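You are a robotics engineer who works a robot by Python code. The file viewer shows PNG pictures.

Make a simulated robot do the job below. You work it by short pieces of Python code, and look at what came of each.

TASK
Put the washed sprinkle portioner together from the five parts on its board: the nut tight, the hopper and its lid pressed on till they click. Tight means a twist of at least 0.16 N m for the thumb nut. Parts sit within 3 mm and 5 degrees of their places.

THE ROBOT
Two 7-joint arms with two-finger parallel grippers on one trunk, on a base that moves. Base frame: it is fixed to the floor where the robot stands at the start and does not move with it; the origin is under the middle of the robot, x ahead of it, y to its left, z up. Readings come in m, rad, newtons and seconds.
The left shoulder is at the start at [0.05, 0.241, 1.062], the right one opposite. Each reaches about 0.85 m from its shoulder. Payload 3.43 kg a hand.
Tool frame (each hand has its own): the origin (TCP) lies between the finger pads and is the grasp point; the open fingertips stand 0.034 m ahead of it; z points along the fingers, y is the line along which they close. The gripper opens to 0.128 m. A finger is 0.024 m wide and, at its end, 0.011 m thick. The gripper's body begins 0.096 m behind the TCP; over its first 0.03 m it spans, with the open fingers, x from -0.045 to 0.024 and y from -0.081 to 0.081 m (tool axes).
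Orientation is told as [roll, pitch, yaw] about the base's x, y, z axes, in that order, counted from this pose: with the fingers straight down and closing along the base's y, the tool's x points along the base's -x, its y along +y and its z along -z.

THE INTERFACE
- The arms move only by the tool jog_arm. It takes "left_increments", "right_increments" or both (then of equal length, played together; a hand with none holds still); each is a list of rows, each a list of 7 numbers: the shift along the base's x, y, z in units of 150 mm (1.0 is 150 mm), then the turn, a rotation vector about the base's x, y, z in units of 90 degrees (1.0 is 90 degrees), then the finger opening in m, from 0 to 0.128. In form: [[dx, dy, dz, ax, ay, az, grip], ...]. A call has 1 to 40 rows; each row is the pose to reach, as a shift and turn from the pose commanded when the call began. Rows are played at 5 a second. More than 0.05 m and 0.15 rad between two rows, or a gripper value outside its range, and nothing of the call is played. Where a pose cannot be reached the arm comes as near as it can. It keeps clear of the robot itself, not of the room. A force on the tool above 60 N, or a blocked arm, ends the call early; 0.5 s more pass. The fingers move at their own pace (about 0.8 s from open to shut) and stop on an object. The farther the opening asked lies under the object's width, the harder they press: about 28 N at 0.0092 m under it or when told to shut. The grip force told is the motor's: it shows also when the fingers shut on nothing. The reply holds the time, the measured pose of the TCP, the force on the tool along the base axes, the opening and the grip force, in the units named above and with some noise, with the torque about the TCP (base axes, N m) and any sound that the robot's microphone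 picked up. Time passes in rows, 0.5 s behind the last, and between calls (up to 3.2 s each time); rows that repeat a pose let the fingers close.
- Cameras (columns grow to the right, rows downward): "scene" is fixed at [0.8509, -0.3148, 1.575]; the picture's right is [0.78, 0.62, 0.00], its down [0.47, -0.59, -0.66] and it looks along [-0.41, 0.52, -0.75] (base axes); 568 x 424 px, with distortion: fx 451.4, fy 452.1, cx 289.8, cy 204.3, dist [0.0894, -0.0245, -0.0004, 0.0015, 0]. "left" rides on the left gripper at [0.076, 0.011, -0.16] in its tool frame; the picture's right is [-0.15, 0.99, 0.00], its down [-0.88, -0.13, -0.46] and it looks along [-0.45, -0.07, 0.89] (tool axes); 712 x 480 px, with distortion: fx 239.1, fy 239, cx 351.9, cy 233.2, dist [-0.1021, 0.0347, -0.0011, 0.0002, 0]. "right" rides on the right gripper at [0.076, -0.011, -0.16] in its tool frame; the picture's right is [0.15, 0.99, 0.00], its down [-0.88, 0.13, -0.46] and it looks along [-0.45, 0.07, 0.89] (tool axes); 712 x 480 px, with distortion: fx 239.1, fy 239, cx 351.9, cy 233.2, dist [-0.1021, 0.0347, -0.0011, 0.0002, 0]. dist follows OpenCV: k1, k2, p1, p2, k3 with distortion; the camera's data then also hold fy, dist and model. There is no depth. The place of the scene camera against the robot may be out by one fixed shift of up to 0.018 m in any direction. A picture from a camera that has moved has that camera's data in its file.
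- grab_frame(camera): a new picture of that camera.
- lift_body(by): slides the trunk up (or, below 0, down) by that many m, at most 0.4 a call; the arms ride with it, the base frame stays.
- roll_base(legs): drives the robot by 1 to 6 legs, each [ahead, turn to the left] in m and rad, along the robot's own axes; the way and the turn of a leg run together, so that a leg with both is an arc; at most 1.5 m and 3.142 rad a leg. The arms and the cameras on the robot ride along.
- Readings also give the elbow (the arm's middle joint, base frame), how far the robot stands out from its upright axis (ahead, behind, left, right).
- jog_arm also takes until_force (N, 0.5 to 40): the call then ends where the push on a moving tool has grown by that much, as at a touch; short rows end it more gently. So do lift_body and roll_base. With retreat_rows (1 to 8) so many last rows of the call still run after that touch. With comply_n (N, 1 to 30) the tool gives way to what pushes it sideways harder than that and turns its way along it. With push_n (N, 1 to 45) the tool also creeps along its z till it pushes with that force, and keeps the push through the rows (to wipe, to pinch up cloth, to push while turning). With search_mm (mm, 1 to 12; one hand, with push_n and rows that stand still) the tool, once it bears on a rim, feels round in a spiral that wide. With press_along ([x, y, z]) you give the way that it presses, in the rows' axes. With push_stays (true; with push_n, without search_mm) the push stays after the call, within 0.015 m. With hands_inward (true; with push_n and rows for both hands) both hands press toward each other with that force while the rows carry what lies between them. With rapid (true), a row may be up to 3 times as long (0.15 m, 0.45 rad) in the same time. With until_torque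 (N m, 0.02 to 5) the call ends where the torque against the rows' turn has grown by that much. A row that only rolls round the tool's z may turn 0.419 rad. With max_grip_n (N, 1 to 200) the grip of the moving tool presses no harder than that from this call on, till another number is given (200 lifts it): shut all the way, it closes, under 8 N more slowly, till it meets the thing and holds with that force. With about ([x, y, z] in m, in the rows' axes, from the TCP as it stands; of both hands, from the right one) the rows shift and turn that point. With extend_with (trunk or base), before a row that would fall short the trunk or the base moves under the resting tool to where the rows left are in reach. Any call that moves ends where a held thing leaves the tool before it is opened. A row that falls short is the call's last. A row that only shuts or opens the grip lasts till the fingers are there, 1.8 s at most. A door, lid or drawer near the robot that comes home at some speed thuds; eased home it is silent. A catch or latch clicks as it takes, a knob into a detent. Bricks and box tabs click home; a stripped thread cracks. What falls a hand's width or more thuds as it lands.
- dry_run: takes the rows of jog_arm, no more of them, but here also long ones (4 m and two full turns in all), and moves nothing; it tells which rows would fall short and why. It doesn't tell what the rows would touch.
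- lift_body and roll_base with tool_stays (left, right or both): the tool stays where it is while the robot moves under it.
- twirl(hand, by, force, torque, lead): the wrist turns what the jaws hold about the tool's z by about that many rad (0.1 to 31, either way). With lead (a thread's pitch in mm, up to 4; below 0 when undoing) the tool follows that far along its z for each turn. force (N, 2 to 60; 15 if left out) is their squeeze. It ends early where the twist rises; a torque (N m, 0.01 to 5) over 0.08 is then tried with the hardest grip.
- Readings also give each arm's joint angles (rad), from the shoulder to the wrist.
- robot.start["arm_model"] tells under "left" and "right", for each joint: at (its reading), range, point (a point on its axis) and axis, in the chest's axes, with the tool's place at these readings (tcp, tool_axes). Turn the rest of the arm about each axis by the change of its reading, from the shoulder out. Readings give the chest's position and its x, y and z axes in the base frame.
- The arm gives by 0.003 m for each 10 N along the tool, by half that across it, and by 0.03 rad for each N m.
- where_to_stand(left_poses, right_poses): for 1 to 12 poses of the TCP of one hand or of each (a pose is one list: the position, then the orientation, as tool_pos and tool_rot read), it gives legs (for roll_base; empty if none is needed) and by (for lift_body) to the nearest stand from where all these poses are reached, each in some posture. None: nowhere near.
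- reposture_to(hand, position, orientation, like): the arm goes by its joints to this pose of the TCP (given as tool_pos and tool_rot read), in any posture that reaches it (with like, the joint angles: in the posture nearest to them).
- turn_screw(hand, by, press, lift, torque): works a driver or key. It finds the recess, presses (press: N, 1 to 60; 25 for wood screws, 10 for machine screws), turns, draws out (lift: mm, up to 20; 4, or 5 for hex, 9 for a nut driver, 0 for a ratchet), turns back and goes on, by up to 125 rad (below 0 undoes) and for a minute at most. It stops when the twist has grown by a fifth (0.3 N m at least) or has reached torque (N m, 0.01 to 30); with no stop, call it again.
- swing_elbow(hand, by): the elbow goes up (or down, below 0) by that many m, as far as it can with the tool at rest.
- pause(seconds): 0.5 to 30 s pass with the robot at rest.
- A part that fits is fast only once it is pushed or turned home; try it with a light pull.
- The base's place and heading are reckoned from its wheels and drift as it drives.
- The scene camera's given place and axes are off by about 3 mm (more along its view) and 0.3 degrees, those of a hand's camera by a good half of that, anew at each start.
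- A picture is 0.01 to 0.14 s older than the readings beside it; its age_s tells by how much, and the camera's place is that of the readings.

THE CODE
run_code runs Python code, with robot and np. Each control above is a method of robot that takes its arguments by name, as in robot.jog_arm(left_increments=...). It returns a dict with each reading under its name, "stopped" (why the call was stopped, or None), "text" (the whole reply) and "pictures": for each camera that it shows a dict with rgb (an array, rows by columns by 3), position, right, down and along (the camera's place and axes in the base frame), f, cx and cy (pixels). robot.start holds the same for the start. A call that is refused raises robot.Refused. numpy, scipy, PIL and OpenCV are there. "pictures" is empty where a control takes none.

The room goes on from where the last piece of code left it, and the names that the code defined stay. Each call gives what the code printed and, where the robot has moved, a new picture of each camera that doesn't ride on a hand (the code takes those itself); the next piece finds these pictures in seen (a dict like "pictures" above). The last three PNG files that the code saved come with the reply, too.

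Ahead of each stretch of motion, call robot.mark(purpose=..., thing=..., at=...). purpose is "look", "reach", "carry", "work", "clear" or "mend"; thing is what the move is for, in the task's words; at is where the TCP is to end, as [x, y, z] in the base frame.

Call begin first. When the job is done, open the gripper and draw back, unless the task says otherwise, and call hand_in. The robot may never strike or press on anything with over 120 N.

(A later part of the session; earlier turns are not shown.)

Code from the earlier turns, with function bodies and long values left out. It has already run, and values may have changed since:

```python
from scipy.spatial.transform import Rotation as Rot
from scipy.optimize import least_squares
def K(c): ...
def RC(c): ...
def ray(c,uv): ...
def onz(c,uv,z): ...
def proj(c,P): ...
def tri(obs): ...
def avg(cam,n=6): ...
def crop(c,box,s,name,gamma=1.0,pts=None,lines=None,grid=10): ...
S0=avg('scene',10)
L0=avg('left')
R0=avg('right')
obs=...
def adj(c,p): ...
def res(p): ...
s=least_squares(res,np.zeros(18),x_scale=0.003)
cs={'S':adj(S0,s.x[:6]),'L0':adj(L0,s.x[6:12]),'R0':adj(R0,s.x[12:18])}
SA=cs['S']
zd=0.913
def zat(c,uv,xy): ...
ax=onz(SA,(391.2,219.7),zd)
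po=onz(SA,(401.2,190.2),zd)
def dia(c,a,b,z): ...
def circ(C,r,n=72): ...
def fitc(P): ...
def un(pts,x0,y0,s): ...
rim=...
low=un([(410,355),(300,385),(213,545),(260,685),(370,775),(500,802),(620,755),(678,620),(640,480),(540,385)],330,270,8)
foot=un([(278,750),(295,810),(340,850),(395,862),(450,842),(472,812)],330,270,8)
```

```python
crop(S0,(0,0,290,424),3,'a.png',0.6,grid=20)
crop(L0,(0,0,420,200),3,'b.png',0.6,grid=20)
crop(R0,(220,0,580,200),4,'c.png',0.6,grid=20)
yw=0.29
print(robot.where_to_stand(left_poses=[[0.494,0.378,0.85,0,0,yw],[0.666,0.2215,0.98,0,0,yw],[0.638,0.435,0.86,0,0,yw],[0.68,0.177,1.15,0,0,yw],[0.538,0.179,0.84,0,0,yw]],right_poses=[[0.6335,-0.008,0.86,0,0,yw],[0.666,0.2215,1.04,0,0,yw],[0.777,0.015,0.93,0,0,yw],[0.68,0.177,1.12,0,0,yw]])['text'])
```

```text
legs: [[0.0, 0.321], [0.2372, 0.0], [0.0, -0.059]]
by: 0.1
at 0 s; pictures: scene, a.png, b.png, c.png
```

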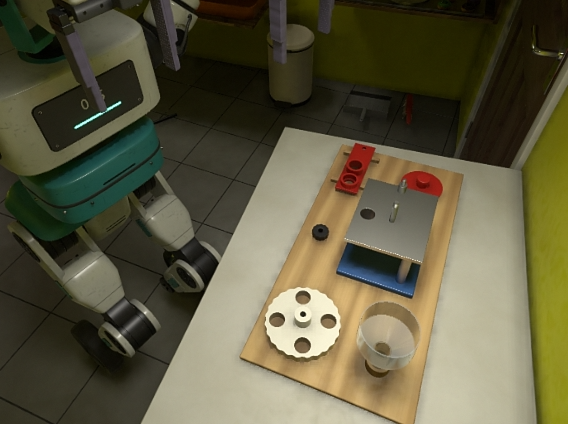

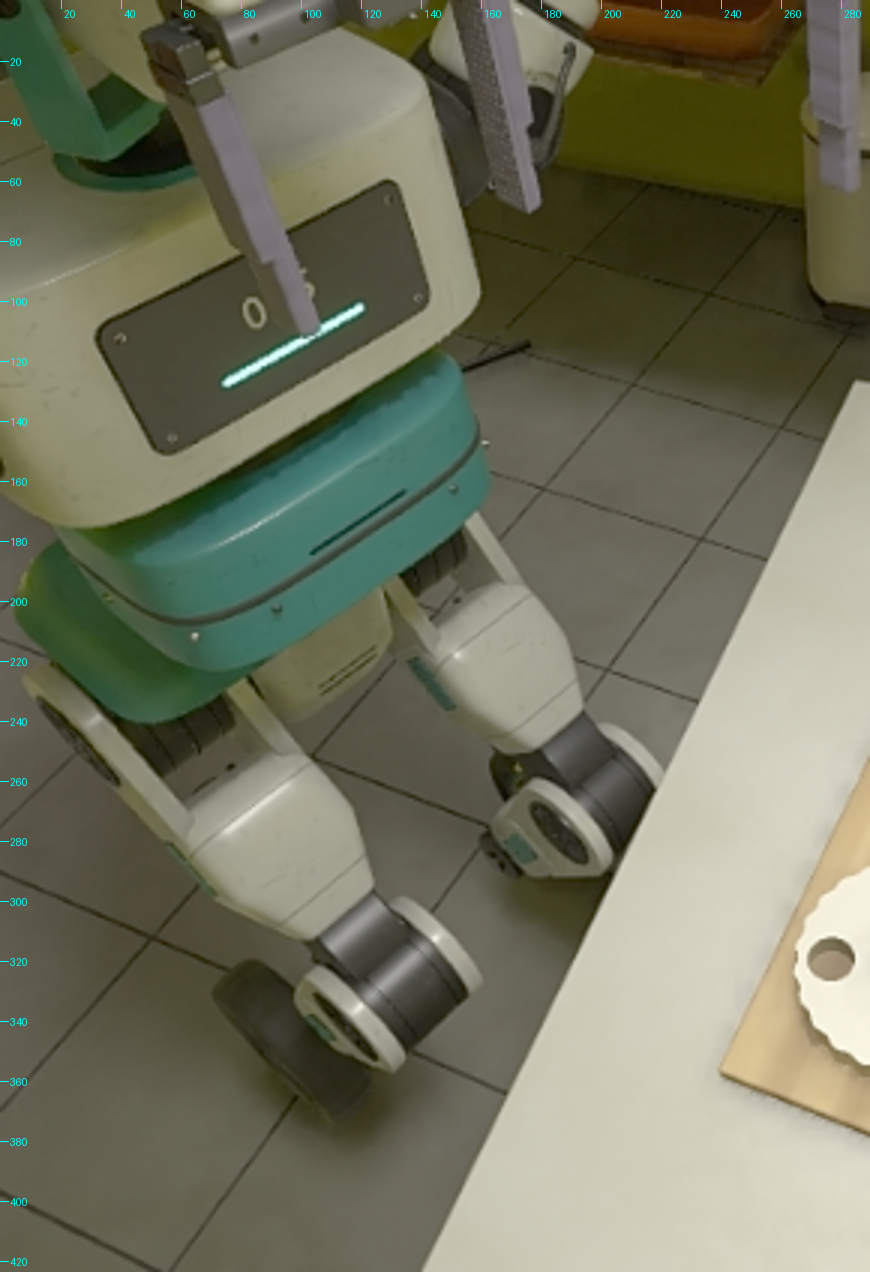

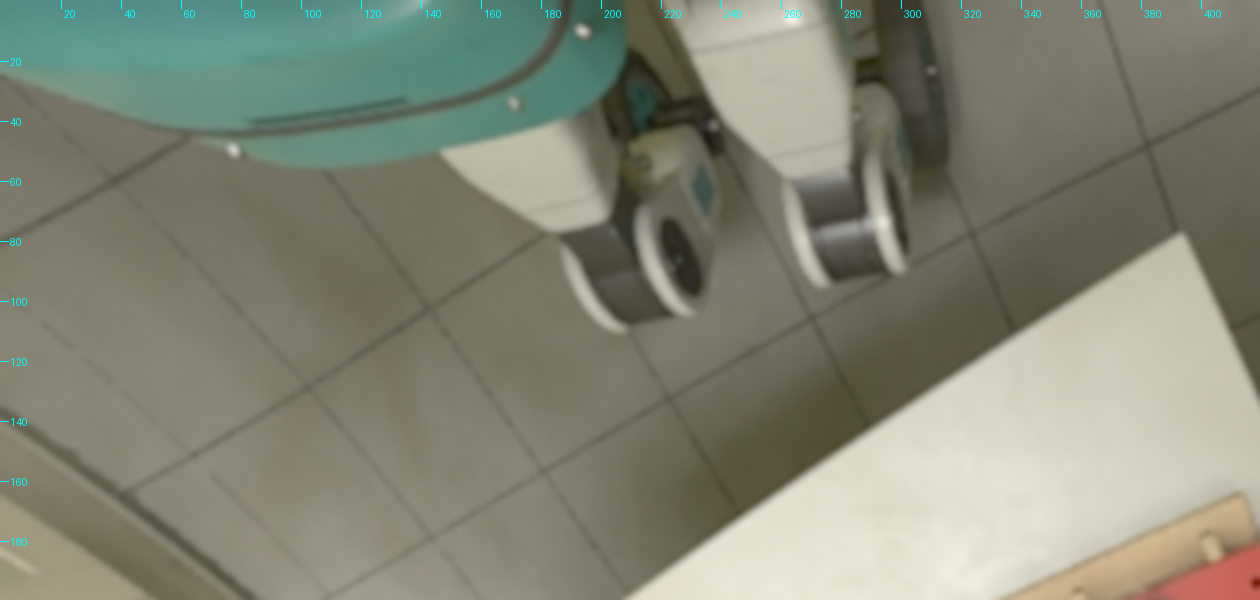

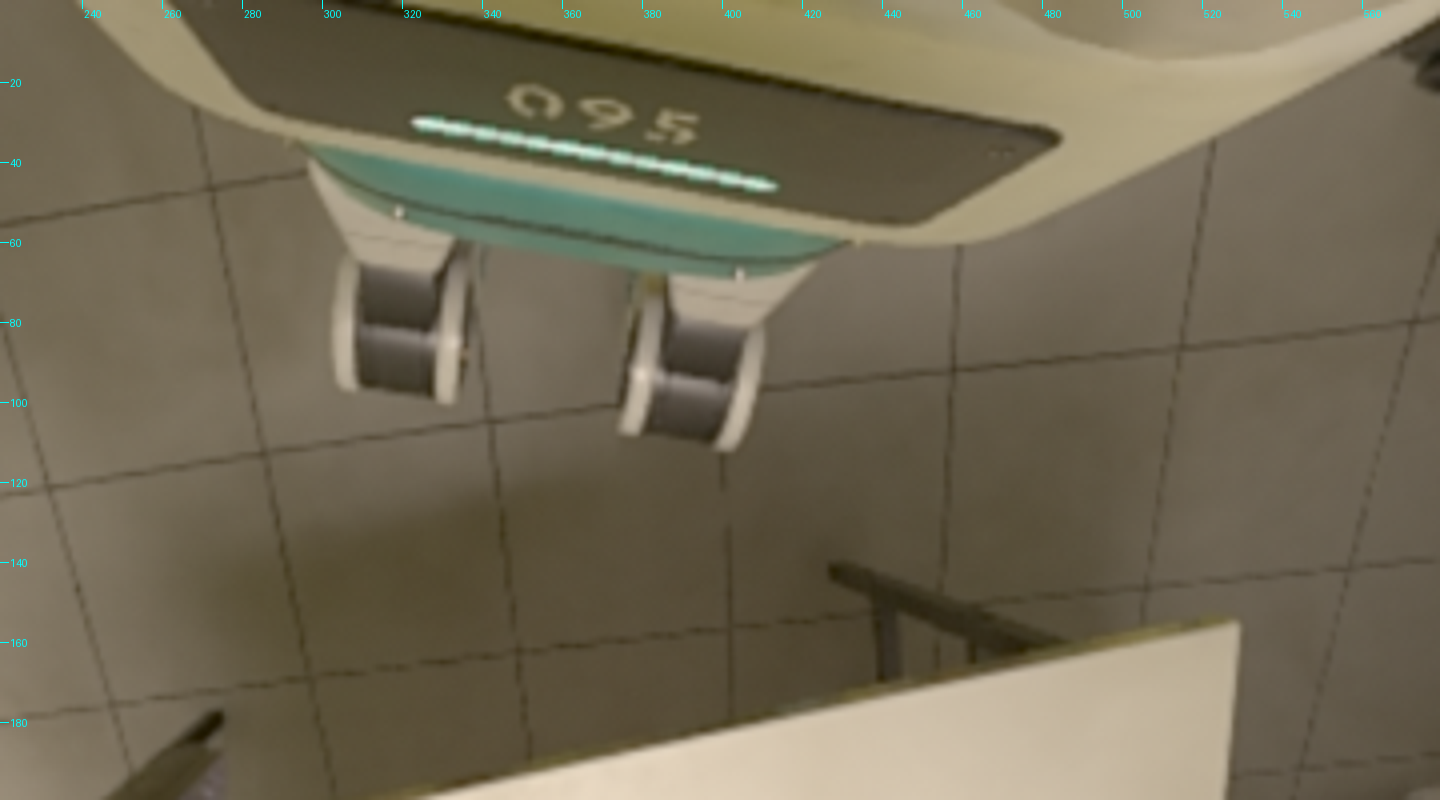

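```python
LA,RA=cs['L0'],cs['R0']
print('screwR',tri([(SA,(92,203)),(LA,(77.7,49.7)),(RA,(319.3,52.5))]))
print('screwL',tri([(SA,(151,162.7)),(LA,(171.3,34)),(RA,(404.4,68))]))
print('bar',tri([(SA,(74,127.5)),(RA,(322.7,30))]),tri([(SA,(121,102)),(RA,(413.5,46))]))
print('kneeR',tri([(SA,(160,327)),(RA,(331,100))]))
print('table corner',tri([(SA,(285,127)),(LA,(394.5,77)),(RA,(529.5,155))]))
print('edge',onz(RA,(313,200),.797),onz(LA,(207,200),.797),onz(RA,(182,233),.797),onz(LA,(104,276),.797))
print('leg feet',onz(RA,(427,142),0),onz(RA,(274,179),0))
```

```text
screwR (array([ 0.1354, -0.0813,  0.8558]), [array([ 0.3, -0.4]), array([ 0.4, -0.8]), array([-1.1,  0.5])])
screwL (array([0.1355, 0.0749, 0.8566]), [array([ 0.3, -0.4]), array([ 0.3, -0.2]), array([-0.9, -0.1])])
bar (array([ 0.1462, -0.053 ,  1.0417]), [array([ 1.1, -0. ]), array([-1.2, -1.3])]) (array([0.1451, 0.0497, 1.0398]), [array([ 1. , -0.3]), array([-1.3, -1.1])])
kneeR (array([ 0.1918, -0.0867,  0.3666]), [array([-1.4,  0.4]), array([0.8, 0.7])])
table corner (array([0.2436, 0.4278, 0.7929]), [array([ 0.4, -0.5]), array([ 0. , -0.2]), array([-0.8, -0.2])])
edge [ 0.436  -0.0735  0.797 ] [ 0.4216 -0.0221  0.797 ] [ 0.5828 -0.432   0.797 ] [ 0.592  -0.4343  0.797 ]
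leg feet [0.3008 0.4213 0.    ] [ 0.6309 -0.4028  0.    ]
at 0 s; pictures: none, as the robot has not moved
```

```python
robot.mark(purpose='reach',thing='metering wheel of the portioner',at=[0.6335,-0.0076,0.862])
r=robot.lift_body(by=0.12);print(r['stopped'],r['chest position'])
r=robot.roll_base(legs=[[0.03,0.35],[0.178,0.0]]);print(r['text'])
last=r
S1=avg('scene',8);L1=avg('left',8);R1=avg('right',8)
crop(L1,(100,0,612,340),3,'b.png',0.8,grid=20)
crop(R1,(100,0,612,340),3,'c.png',0.8,grid=20)
```

```text
None [-0.0003, -0.001, 1.182]
t: 4.4
left_tool_pos: [0.4333, 0.5028, 1.2709]
left_tool_rot: [0.0, 0.006, 0.353]
left_contact_force: [1.2, 0.5, -0.6]
left_torque: [-0.05, 0.02, 0.02]
left_grip_width: 0.1282
left_gripper_force: 0.1
left_joint angles: [-0.182, 2.405, 0.63, 1.539, 2.417, -1.841, 0.447]
left_elbow: [0.1462, 0.5151, 1.4121]
right_tool_pos: [0.4827, 0.1729, 1.323]
right_tool_rot: [0.0, 0.003, 0.352]
right_contact_force: [-0.5, 0.1, -0.4]
right_torque: [-0.03, 0.08, 0.01]
right_grip_width: 0.1279
right_gripper_force: 0.0
right_joint angles: [2.426, 0.113, -1.384, 1.257, -0.768, 2.011, -1.723]
right_elbow: [0.5158, -0.0912, 1.4176]
trunk travel left (down, up): [-0.354, 0.047]
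robot x, y, heading: [0.1946, 0.064, 0.349]
stands out: [0.42, 0.28, 0.514, 0.322]
chest position: [0.1957, 0.0654, 1.1831]
chest axes: [[0.9392, 0.3433, -0.0024], [-0.3433, 0.9392, 0.0001], [0.0023, 0.0008, 1.0]]
at 4 s; pictures: scene, b.png, c.png
```

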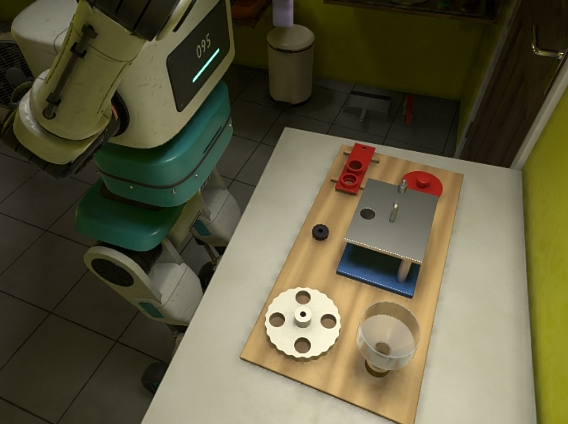

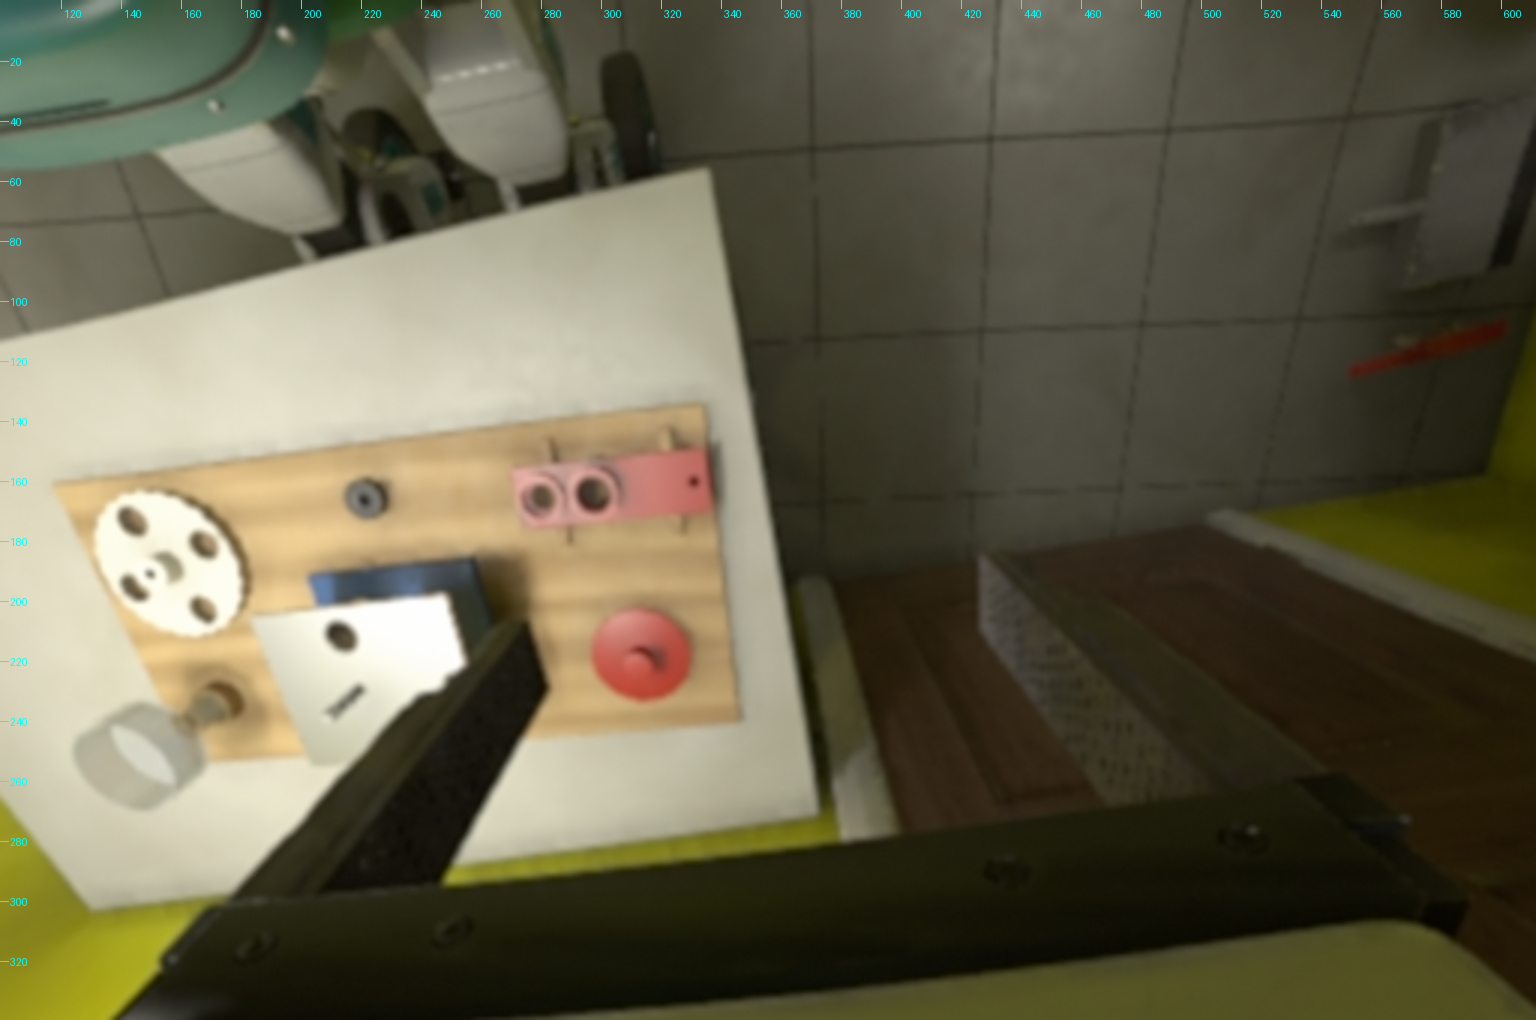

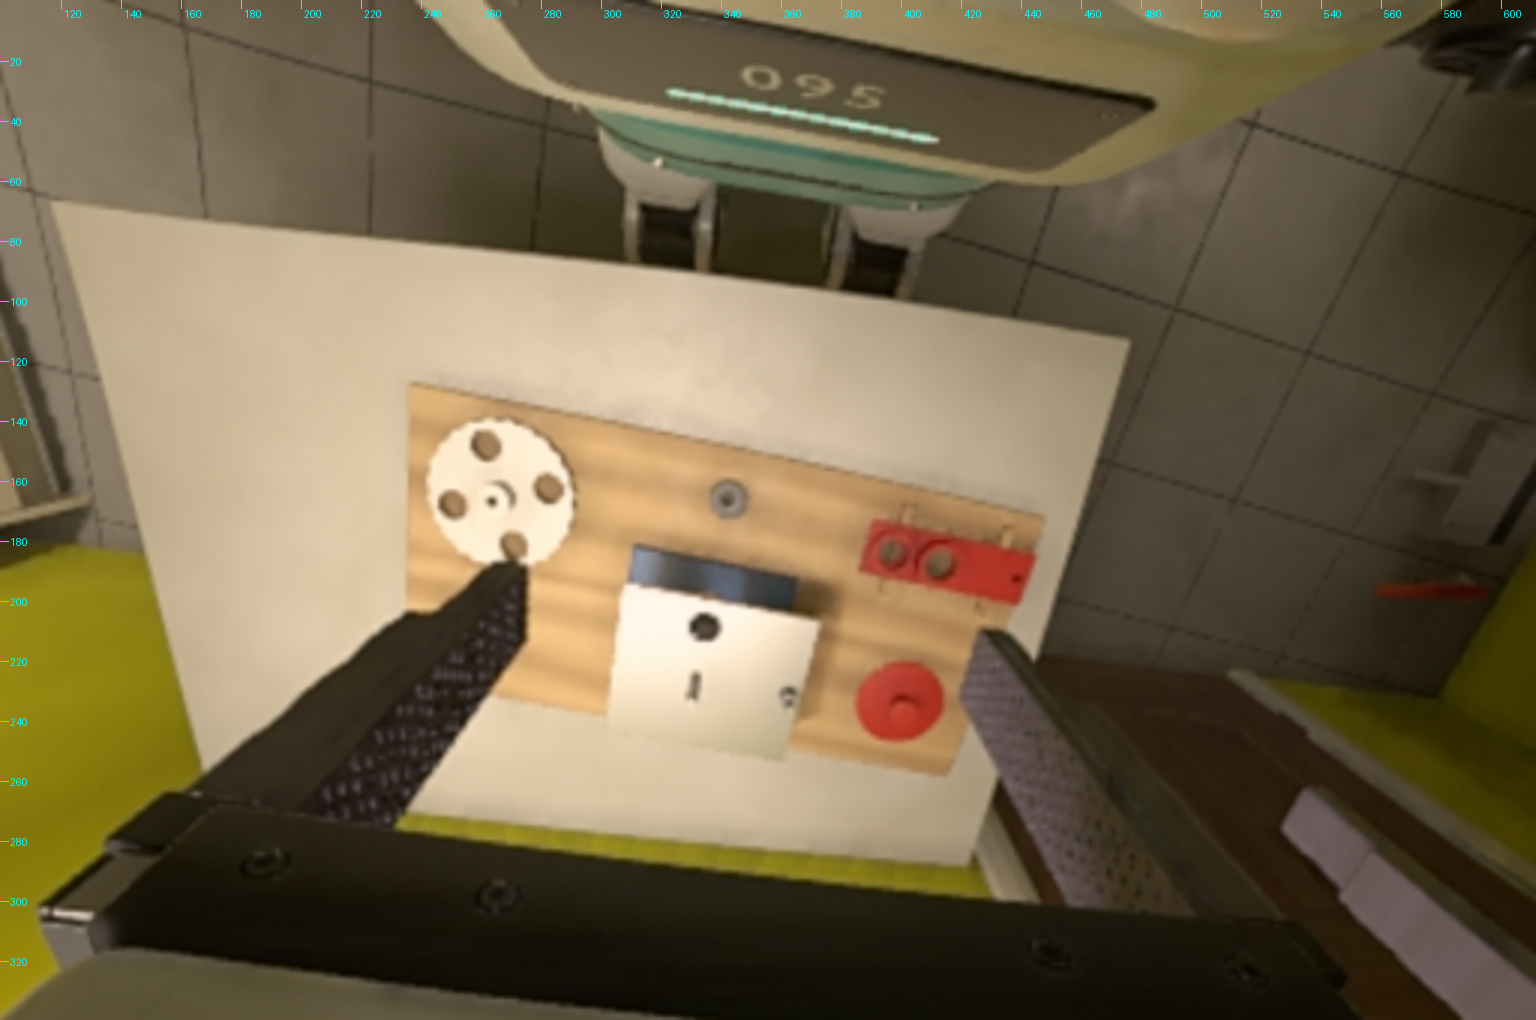

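```python
g=[robot.grab_frame(camera='right') for i in range(6)]
print(g[0].keys())
print(np.array([x['pictures']['right']['position'] for x in g]),np.array([x['pictures']['right']['along'] for x in g]))
RD=np.diag([-1.,1,-1])
def Rt(rot): return Rot.from_euler('xyz',rot).as_matrix()@RD
cmd={h:[np.array(last[h+'_tool_pos']),Rot.from_euler('xyz',last[h+'_tool_rot']),0.128] for h in ['left','right']}
from scipy.interpolate import PchipInterpolator
def mkrows(h,wps,rot=None,grip=None,step=0.04,rstep=0.12,nmin=2,gfrac=(0,0.8),rfrac=(0,1.0)):
    p0,R0_,g0=cmd[h]
    P=np.vstack([p0]+[np.array(w,float) for w in wps])
    d=np.r_[0,np.cumsum(np.linalg.norm(np.diff(P,axis=0),axis=1)+1e-9)]
    f=PchipInterpolator(d/d[-1],P)
    R1_=R0_ if rot is None else Rot.from_euler('xyz',rot)
    rv=(R1_*R0_.inv()).as_rotvec(); g1=g0 if grip is None else grip
    for n in range(nmin,41):
        t=np.arange(n+1)/n; s=0.65*(0.5-0.5*np.cos(np.pi*t))+0.35*t
        X=f(s); sr=np.clip((s-rfrac[0])/(rfrac[1]-rfrac[0]),0,1)
        if np.linalg.norm(np.diff(X,axis=0),axis=1).max()<=step and np.diff(sr).max()*np.linalg.norm(rv)<=rstep: break
    sg=np.clip((t-gfrac[0])/(gfrac[1]-gfrac[0]),0,1)
    rows=[[*map(float,(X[i]-p0)/0.15),*map(float,rv*sr[i]/(np.pi/2)),float(g0+(g1-g0)*sg[i])] for i in range(1,n+1)]
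    return rows,[P[-1],R1_,g1]
def show(r,h):
    print('t',r.get('t'),'stopped:',r['stopped'])
    for k in ['tool_pos','tool_rot','contact_force','torque','grip_width','gripper_force','joint angles','elbow']: print('  ',k,r.get(h+'_'+k))
    for l in r['text'].split('\n'):
        if not l.startswith(('left_','right_','t:','trunk','robot x','stands','chest axes')): print('  >',l)
def go(h,wps,rot=None,grip=None,step=0.04,rstep=0.12,nmin=2,gfrac=(0,0.8),rfrac=(0,1.0),**kw):
    global last
    rows,end=mkrows(h,wps,rot,grip,step,rstep,nmin,gfrac,rfrac)
    r=robot.jog_arm(**{h+'_increments':rows},**kw); last=r
    cmd[h]=end
    if r['stopped']: cmd[h][0]=np.array(r[h+'_tool_pos'])
    show(r,h); return r
def dry(h,poses):
    p0,R0_,g0=cmd[h]
    rows=[[*map(float,(np.array(p[:3])-p0)/0.15),*map(float,(Rot.from_euler('xyz',[0,0,p[3]])*R0_.inv()).as_rotvec()/(np.pi/2)),g0] for p in poses]
    print(robot.dry_run(**{h+'_increments':rows})['text'])
dry('right',[[.60,.06,1.06,.7],[.6335,-.0076,.862,.7],[.6335,-.0076,1.03,.7],[.666,.2215,1.04,.7],[.666,.2215,.97,.7],[.666,.2215,1.04,.7],[.538,.179,1.0,.7],[.538,.179,.84,.7],[.538,.179,1.0,.7],[.666,.2215,1.02,.7],[.777,.015,1.02,.7],[.777,.015,.93,.7],[.777,.015,1.1,.7],[.68,.177,1.1,.7]])
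dry('left',[[.494,.378,1.0,.29],[.494,.378,.85,.29],[.494,.378,1.0,.29],[.666,.2215,1.02,.29],[.666,.2215,.97,.29],[.638,.435,1.02,0],[.638,.435,.86,0],[.638,.435,1.14,0],[.68,.177,1.14,-.1]])
```

```text
dict_keys(['stopped', 'text', 'taken', 'pictures'])
[[0.4157 0.1354 1.4833]
 [0.4157 0.1354 1.4833]
 [0.4157 0.1354 1.4833]
 [0.4157 0.1354 1.4833]
 [0.4157 0.1354 1.4833]
 [0.4157 0.1354 1.4833]] [[ 0.3955  0.2155 -0.8927]
 [ 0.3955  0.2155 -0.8927]
 [ 0.3955  0.2155 -0.8927]
 [ 0.3955  0.2155 -0.8927]
 [ 0.3955  0.2155 -0.8927]
 [ 0.3955  0.2155 -0.8927]]
every row is in reach
left hand would fall short: row 4, 5, 6, 7, 8, 9 (row 4: joint 1, 2 at its end (1 is at the shoulder); short by 0.153 m and 0.0 rad; another posture of the arm reaches the last pose; with extend_with the robot looks for a place from which the rows are in reach)
at 4 s; pictures: scene
```

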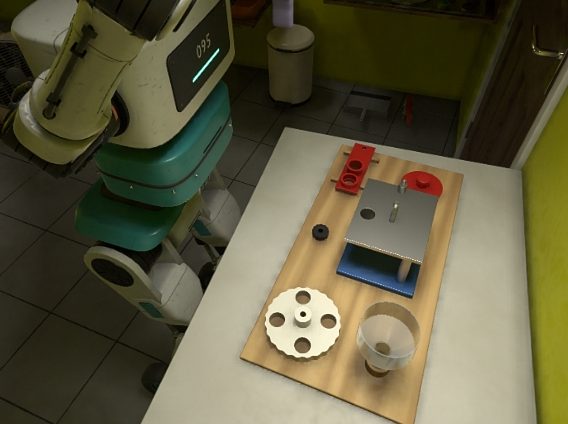

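```python
robot.mark(purpose='reach',thing='metering wheel',at=[0.6335,-0.0076,0.862])
r=go('right',[[0.595,0.115,1.06]],rot=[0,0,0.55])
R2=avg('right',8); rR2=r
crop(R2,(100,40,560,320),3,'a.png',0.8,grid=20)
crop(R2,(300,180,480,310),8,'b.png',1.0)
```

```text
t 6.7 stopped: None
   tool_pos [0.5909, 0.1142, 1.0602]
   tool_rot [0.004, -0.001, 0.543]
   contact_force [0.3, 0.4, 0.3]
   torque [0.02, -0.06, 0.01]
   grip_width 0.1279
   gripper_force 0.0
   joint angles [2.054, 0.515, -1.754, 1.899, -1.154, 1.497, -2.004]
   elbow [0.6057, -0.1857, 1.3086]
  > right joints allow a turn about the tool's z of: [5.585, -1.047]
  > chest position: [0.1949, 0.0643, 1.1824]
at 7 s; pictures: scene, a.png, b.png
```

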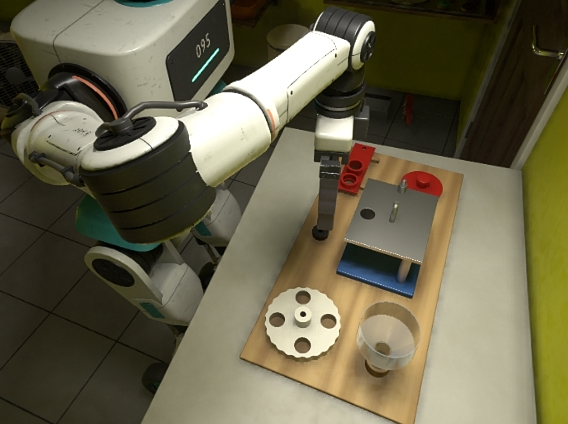

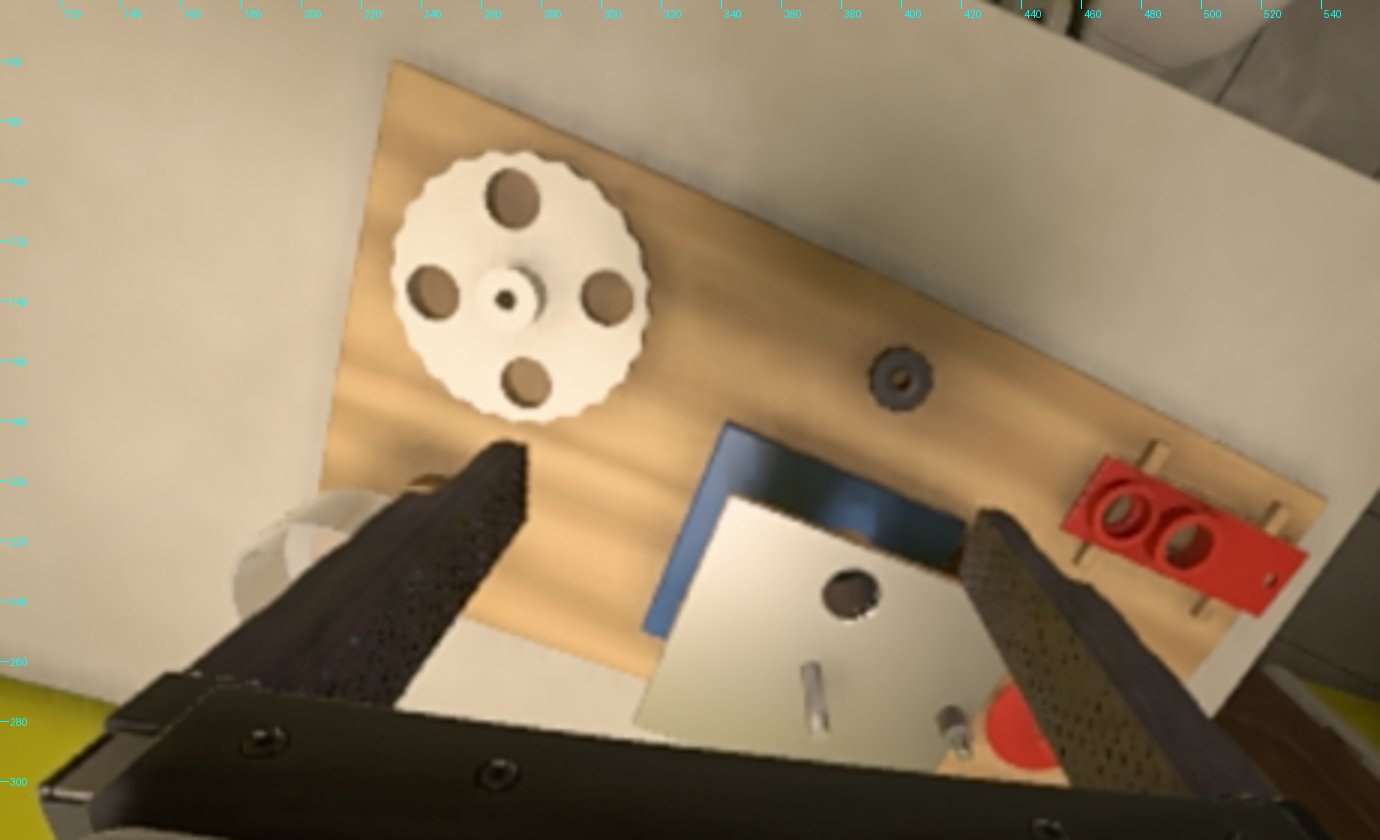

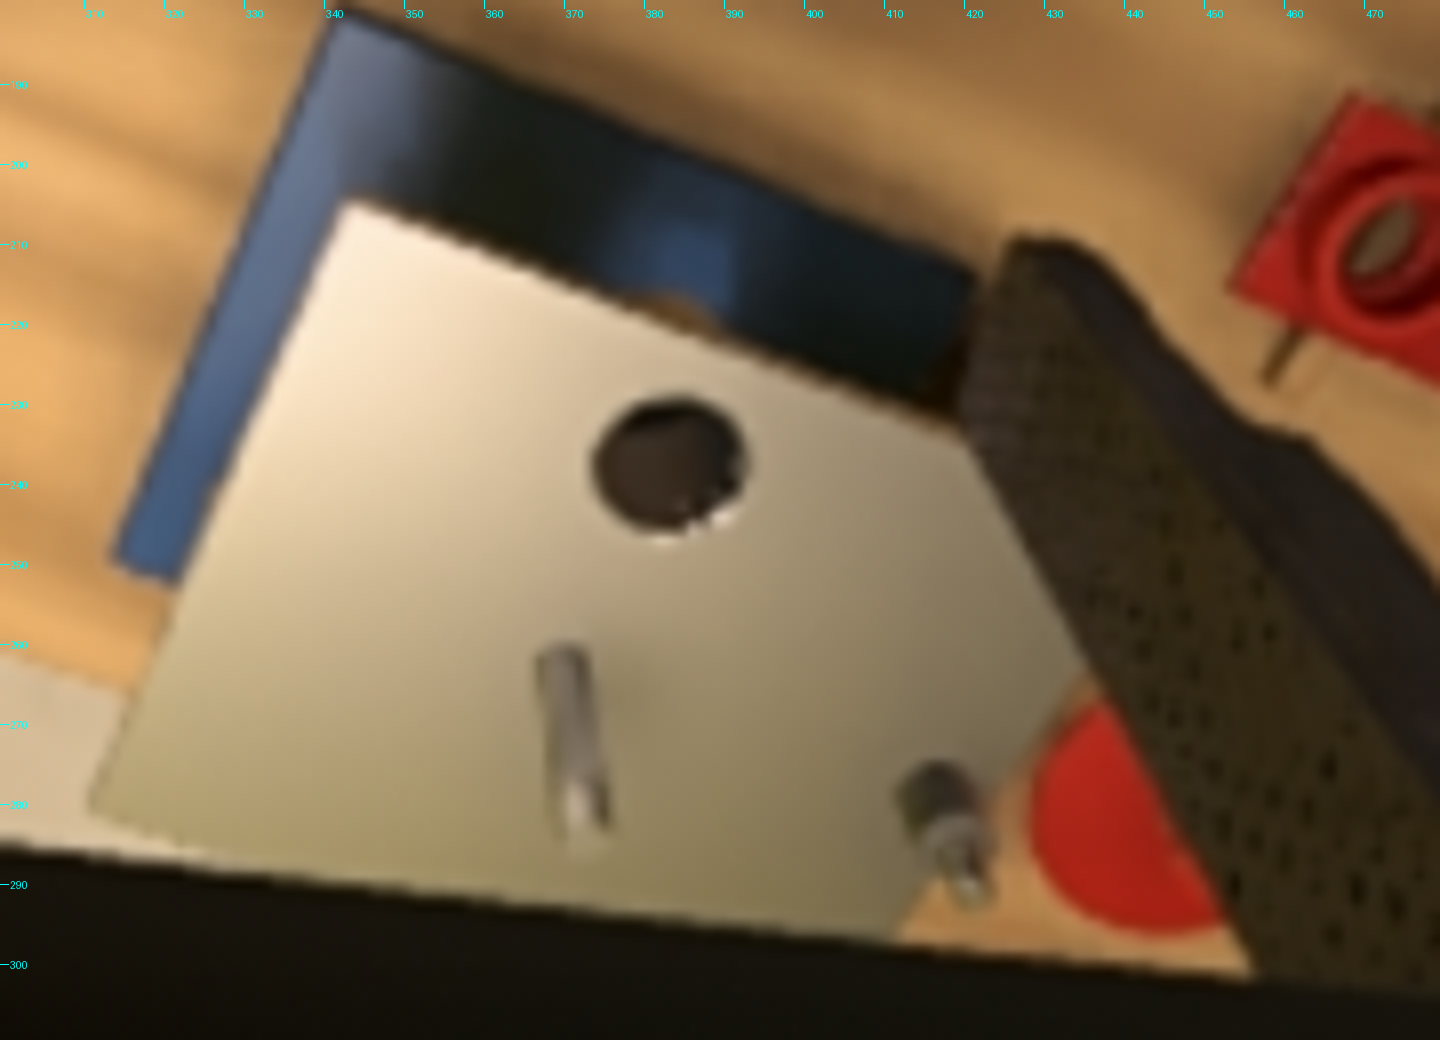

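```python
from scipy.ndimage import map_coordinates, gaussian_filter1d
cmd['right'][0]=np.array(r['right_tool_pos']); cmd['right'][1]=Rot.from_euler('xyz',[0.002,-0.001,0.544])
def chan(c,w):
    return np.array(c['rgb'],float)@np.array(w,float)
GRAY=(.33,.34,.33)
def fcirc(c,C,r,sign,w=GRAY,span=0.004,arc=None,it=3,fixr=False,ret=False):
    I=chan(c,w);C=np.array(C,float)
    th=np.linspace(0,2*np.pi,72,endpoint=False) if arc is None else np.concatenate([np.radians(np.arange(a,b,4.)) for a,b in arc])
    for k in range(it):
        rs=r+np.linspace(-span,span,41);pts=[]
        for t in th:
            P=C+np.c_[rs*np.cos(t),rs*np.sin(t),0*rs];uv=proj(c,P)
            v=map_coordinates(I,[uv[:,1],uv[:,0]],order=1,mode='nearest');g=gaussian_filter1d(v,3,order=1,mode='nearest')
            g=np.abs(g) if sign==0 else g*sign
            i=np.argmax(g)
            if 2<i<38:
                ww=np.clip(g-0.7*g[i],0,None)*(abs(np.arange(41)-i)<9);pts.append((P*ww[:,None]).sum(0)/max(ww.sum(),1e-9))
        pts=np.array(pts)
        s=least_squares(lambda x:np.linalg.norm(pts[:,:2]-x[:2],axis=1)-(r if fixr else x[2]),[C[0],C[1],r],loss='cauchy',f_scale=0.0003,x_scale=0.001)
        C[:2]=s.x[:2]
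        if not fixr: r=s.x[2]
    out=(C,r,np.median(abs(s.fun)),len(pts))
    return out+(pts,) if ret else out
views={'S':S0,'L0':L0,'R0':R0,'L1':L1,'R1':R1,'R2':R2}
def U(p,x0,y0,s): return tuple(np.array(p,float)/s+[x0-.5,y0-.5])
add={'L1':((100,0,3),dict(nut=(364,499),bhole=(694,482),bc1=(706,404),bc2=(54,483),hub=(150,574),p1=(204,545),p2=(132,521),p3=(202,609),deckc=(447,593),d2=(251,618),outlet=(341,636),bc3=(743,721),br1=(709,448),br3=(513,468),br4=(523,527))),
'R1':((100,0,3),dict(nut=(727.5,499.5),bhole=(1016.5,578),bc1=(1046,517),bc2=(411,381),hub=(492,501),p1=(549,489),p2=(486,445),p4=(453,504),deckc=(820,622),d2=(623,584),outlet=(704,626.5),bc3=(947,776),br1=(1036,553),br3=(873,519),br4=(859,571))),
'R2':((100,40,3),dict(nut=(901.5,379),bhole=(1270,581),bc1=(1328,498),bc2=(393,59),hub=(505.5,299),p1=(607,297),p2=(513,198),p3=(526,382),p4=(433,292),br1=(1309,554),br3=(1107,454),br4=(1060,527)))}
for v,(b,d) in add.items():
    for k,p in d.items(): obs.setdefault(k,{})[v]=U(p,*b)
for k,p in dict(d2=(343,198),d3=(88,808),outlet=(669,465),axb=(563,666),axt=(587,838),posts=(955,843),postt=(971,893)).items(): obs.setdefault(k,{})['R2']=U(p,300,180,8)
for k,p in dict(d2=(343.6,238.3),d3=(421.5,262),outlet=(367.1,213.2),axb=(391.2,219.7),axt=(395.8,202),posts=(402.8,183.3),postt=(404,178.8),bc3=(463.3,173.7)).items(): obs[k]['S']=p
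circs=dict(p1=(.823,.0142,1),p2=(.823,.0142,1),p3=(.823,.0142,1),p4=(.823,.0142,1),hub=(.847,.0053,1),outlet=(.913,.014,1))
for k,(z,rr,sg) in circs.items():
    for v,uv in obs[k].items():
        C,r_,e,n=fcirc(views[v],onz(views[v],uv,z),rr,sg,span=0.0045)
        u2=proj(views[v],C);print(k,v,np.round(u2-uv,2),round(r_,4),round(e,5),n)
        if np.linalg.norm(u2-uv)<0.8: obs[k][v]=tuple(u2)
def camadj(c,p):
    R=RC(c);c=dict(c);c['position']=np.array(c['position'])+p[:3]@R;Q=Rot.from_rotvec(p[3:6]@R)
    for k in ['right','down','along']: c[k]=Q.apply(c[k])
    return c
def BA(verbose=True):
    vs=list(views);ks=[k for k in obs if len(obs[k])>1]
    P0=np.array([tri([(views[v],uv) for v,uv in obs[k].items()])[0] for k in ks])
    def mk(p):
        out={}
        for i,v in enumerate(vs):
            q=p[15+6*i:21+6*i];c=views[v]
            if v[0]=='L': c=camadj(c,p[:6])
            if v[0]=='R': c=camadj(c,p[6:12])
            if v in('L0','R0','S'):
                Q=Rot.from_rotvec([0,0,p[14]]);c=adj(c,np.r_[Q.apply(c['position'])-c['position']+[p[12],p[13],0],0,0,p[14]])
            out[v]=adj(c,q)
        return out
    sig=np.r_[[.0012]*3,[.002]*3,[.0012]*3,[.002]*3,.004,.004,.01,np.concatenate([[.01]*3+[.004]*3 if v=='S' else ([.001]*3+[.002]*3 if v in('L1','R1') else [.0004]*3+[.0012]*3) for v in vs])]
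    n=len(sig)
    idx={v:[i for i,k in enumerate(ks) if v in obs[k]] for v in vs}
    W={v:np.array([0.2 if ks[i] in circs else 0.45 for i in idx[v]])[:,None] for v in vs}
    UV={v:np.array([obs[ks[i]][v] for i in idx[v]]) for v in vs}
    def f(x):
        c=mk(x[:n]);P=x[n:].reshape(-1,3)
        return np.concatenate([x[:n]/sig]+[((proj(c[v],P[idx[v]])-UV[v])/W[v]).ravel() for v in vs])
    s=least_squares(f,np.r_[np.zeros(n),P0.ravel()],x_scale=0.002,loss='soft_l1',f_scale=1.5)
    P=dict(zip(ks,s.x[n:].reshape(-1,3)));c=mk(s.x[:n])
    if verbose:
        print('cost',s.cost,len(s.fun)-len(s.x),'heL',s.x[:6],'heR',s.x[6:12],'drift',s.x[12:15])
        for i,v in enumerate(vs): print(v,s.x[15+6*i:21+6*i])
        for k in ks: print(k,P[k],max(np.abs(proj(c[v],P[k])-uv).max() for v,uv in obs[k].items()).round(2))
    return P,c,s.x[:6],s.x[6:12]
PT,CA,heL,heR=BA()
```

```text
p1 S [-0.02  0.17] 0.0144 0.00012 72
p1 R0 [0.07 0.21] 0.0132 0.00032 72
p1 L1 [ 0.03 -0.01] 0.0127 0.00025 72
p1 R1 [-0.08  0.01] 0.0138 0.00025 72
p1 R2 [0.06 0.55] 0.0142 0.00012 72
p2 S [-0.03  0.18] 0.0143 0.00017 72
p2 R0 [0.01 0.38] 0.0136 0.00023 72
p2 L1 [0.17 0.22] 0.0131 0.00024 72
p2 R1 [-0.    0.27] 0.0139 0.00024 72
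p2 R2 [-0.12  0.52] 0.0142 0.0001 72
p3 S [ 0.05 -0.07] 0.0143 0.00014 72
p3 R0 [0.   0.08] 0.0136 0.00048 72
p3 L1 [0.6  0.18] 0.0125 0.00032 72
p3 R2 [0.06 0.46] 0.0142 0.00014 72
p4 S [0.05 0.11] 0.0144 0.00018 72
p4 R0 [0.12 0.2 ] 0.0131 0.00039 72
p4 R1 [-0.08  0.3 ] 0.0137 0.00028 72
p4 R2 [0.12 0.43] 0.0142 0.00015 72
hub S [0.03 0.14] 0.0052 0.0001 72
hub R0 [ 0.   -0.12] 0.0038 0.00018 72
hub L1 [0.18 0.08] 0.004 0.00034 72
hub R1 [0.21 0.3 ] 0.0039 0.00019 72
hub R2 [0.13 0.38] 0.0048 0.0001 72
outlet L1 [0.24 0.29] 0.0126 0.00021 72
outlet R1 [0.33 0.37] 0.013 0.00024 72
outlet R2 [0.11 0.13] 0.014 0.00016 72
outlet S [0.04 0.39] 0.014 0.0003 72
cost 32.70792671811169 112 heL [-0.0003  0.0015 -0.0004 -0.001  -0.0011  0.0005] heR [ 0.0009 -0.0014  0.0004 -0.0002  0.0031 -0.0014] drift [ 0.002  -0.0009  0.0008]
S [ 0.0024 -0.0018 -0.0022 -0.0049 -0.0009  0.0002]
L0 [ 0.0001 -0.0001  0.0001 -0.0003 -0.0004 -0.0002]
R0 [-0.0001  0.     -0.0001  0.      0.0005  0.0006]
L1 [ 0.      0.0001  0.0001 -0.0001  0.0001 -0.0002]
R1 [ 0.0005  0.0008  0.0002  0.0029 -0.0018  0.0006]
R2 [-0.0001 -0.0001 -0.0001 -0.0002  0.0002  0.    ]
nut [0.5397 0.1786 0.8244] 0.29
bhole [0.4723 0.4559 0.8239] 0.42
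bc1 [0.4108 0.4525 0.8043] 0.55
bc2 [ 0.5838 -0.1196  0.805 ] 0.7
hub [ 0.6349 -0.0064  0.8487] 0.12
p1 [0.6074 0.0305 0.8259] 0.15
p2 [ 0.5981 -0.0339  0.826 ] 0.1
p3 [0.6717 0.021  0.8258] 0.13
p4 [ 0.6624 -0.0433  0.8261] 0.09
deckc [0.5744 0.288  0.9146] 0.66
knob [0.6397 0.4343 0.841 ] 0.18
br1 [0.4437 0.4608 0.8212] 0.78
br3 [0.4912 0.3042 0.8207] 0.52
br4 [0.5399 0.3177 0.8236] 0.63
d2 [0.6239 0.1287 0.9166] 0.44
outlet [0.6257 0.2048 0.918 ] 0.25
bc3 [0.6966 0.5402 0.8036] 0.28
d3 [0.7563 0.1691 0.9177] 0.05
axb [0.6693 0.2178 0.9201] 0.13
axt [0.6692 0.2182 0.9698] 0.36
posts [0.6453 0.296  0.9363] 0.52
postt [0.6456 0.2954 0.9502] 0.22
at 7 s; pictures: none, as the robot has not moved
```

```python
r=go('right',[[0.630,0.008,0.975],[0.635,-0.0064,0.915]],rot=[0,0,0.69],grip=0.06)
R3=avg('right',8); rR3=r
views['R3']=R3
c=camadj(R3,heR)
crop(R3,(180,60,660,330),3,'a.png',0.9,grid=20,pts=proj(c,list(PT.values())))
```

```text
t 8.5 stopped: None
   tool_pos [0.6376, -0.0047, 0.9133]
   tool_rot [0.002, 0.003, 0.696]
   contact_force [-0.6, 0.5, 0.1]
   torque [0.0, 0.0, 0.01]
   grip_width 0.0602
   gripper_force 0.1
   joint angles [1.796, 0.904, -1.955, 2.073, -1.543, 1.326, -2.349]
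   elbow [0.5965, -0.2931, 1.2208]
  > right joints allow a turn about the tool's z of: [5.236, -0.524]
  > chest position: [0.1949, 0.0642, 1.1829]
at 9 s; pictures: scene, a.png
```

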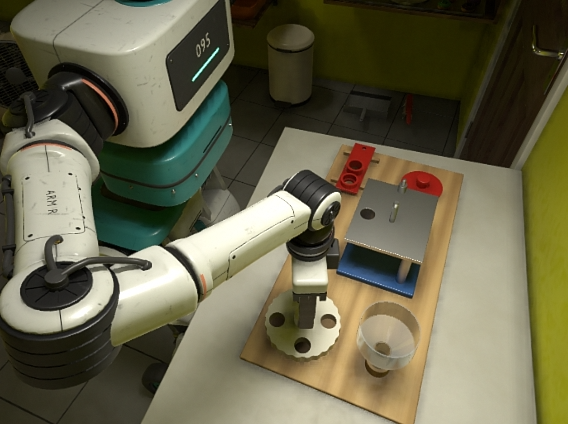

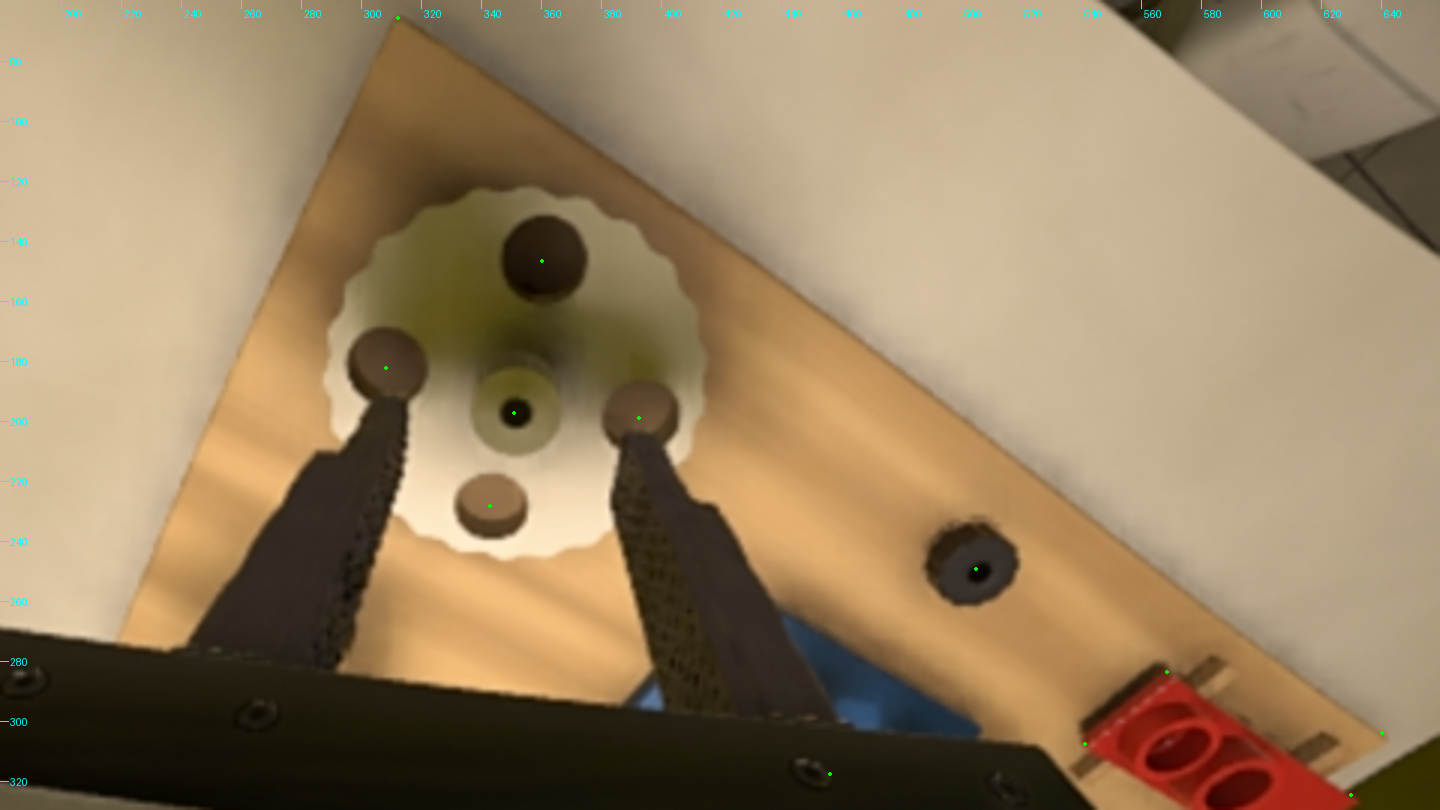

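```python
c=camadj(R3,heR)
for k in ['p1','p2','p3','p4','hub']:
    C,r_,e,n=fcirc(c,PT[k],circs[k][1],1,span=0.003);print(k,C,r_,e,n);obs[k]['R3']=tuple(proj(c,C))
for k,p in dict(nut=(979.5,571),bc1=(1387,741),bc2=(399,14)).items(): obs[k]['R3']=U(p,180,60,3)
PT,CA,heL,heR=BA()
def tipl(r,h,c):
    R=Rt(r[h+'_tool_rot']);p=np.array(r[h+'_tool_pos']);w=r[h+'_grip_width']/2
    return [proj(c,p+np.array([[.012,s*w,-.03],[.012,s*w,.034],[-.012,s*w,.034],[-.012,s*w,-.03]])@R.T) for s in(1,-1)]
crop(R3,(280,170,430,280),9,'a.png',0.7,lines=tipl(rR3,'right',camadj(R3,heR)))
crop(R3,(280,170,430,280),9,'b.png',0.7,lines=tipl(rR3,'right',R3))
for rr,cc in [(rR2,R2),(rR3,R3)]:
    R=Rt(rr['right_tool_rot']);print((cc['position']-rr['right_tool_pos'])@R,RC(cc)@R)
```

```text
p1 [0.6068 0.031  0.8259] 0.014346841660605831 0.00017220267332920987 71
p2 [ 0.5975 -0.0335  0.826 ] 0.014233136052159678 8.428804902869264e-05 72
p3 [0.6716 0.0216 0.8258] 0.014227942162394744 0.00011895227256385373 72
p4 [ 0.662  -0.043   0.8261] 0.014305954149142678 0.0001283843844216686 72
hub [ 0.6346 -0.006   0.8487] 0.00517804155094308 6.0671892392337966e-05 72
cost 38.00432849886445 128 heL [-0.0007  0.0015 -0.0002 -0.001  -0.0017  0.0007] heR [ 0.0013 -0.0011  0.0003  0.0004  0.0025 -0.0016] drift [ 0.0024 -0.0001 -0.0003]
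S [ 0.0009 -0.0007 -0.0028 -0.0048 -0.0005  0.0004]
L0 [ 0.0001 -0.0001  0.0001 -0.0004 -0.0003 -0.0002]
R0 [-0.0001  0.0001 -0.      0.0003  0.0004  0.0005]
L1 [ 0.0001 -0.0001  0.     -0.0002  0.     -0.0006]
R1 [ 0.0006  0.0008  0.      0.0031 -0.0018 -0.0002]
R2 [-0.0002 -0.0002  0.0002 -0.      0.0007 -0.0006]
R3 [ 0.0001  0.0001 -0.0003 -0.0007 -0.0005  0.001 ]
nut [0.5393 0.1784 0.8263] 0.29
bhole [0.4724 0.4548 0.8255] 0.37
bc1 [0.4114 0.4515 0.8069] 0.97
bc2 [ 0.5831 -0.1193  0.8069] 0.51
hub [ 0.6342 -0.0062  0.8504] 0.12
p1 [0.6067 0.0306 0.8275] 0.16
p2 [ 0.5974 -0.0335  0.8278] 0.1
p3 [0.6709 0.0211 0.8276] 0.15
p4 [ 0.6615 -0.0429  0.8277] 0.13
deckc [0.574  0.2876 0.916 ] 0.66
knob [0.6393 0.4332 0.8427] 0.16
br1 [0.4439 0.4598 0.823 ] 0.81
br3 [0.4911 0.3037 0.8223] 0.55
br4 [0.5396 0.3171 0.8252] 0.63
d2 [0.6233 0.1286 0.918 ] 0.43
outlet [0.6251 0.2045 0.9193] 0.24
bc3 [0.6961 0.5388 0.8053] 0.28
d3 [0.7553 0.1689 0.919 ] 0.06
axb [0.6686 0.2174 0.9213] 0.11
axt [0.6686 0.2178 0.9709] 0.35
posts [0.6448 0.2954 0.9375] 0.56
postt [0.6451 0.2948 0.9514] 0.25
[ 0.0761 -0.0109 -0.1603] [[ 0.1462  0.9893 -0.0001]
 [-0.8795  0.1299 -0.4578]
 [-0.4528  0.0671  0.8891]]
[ 0.0764 -0.011  -0.1604] [[ 0.1447  0.9895  0.0006]
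 [-0.8803  0.129  -0.4566]
 [-0.4519  0.0656  0.8897]]
at 9 s; pictures: a.png, b.png
```

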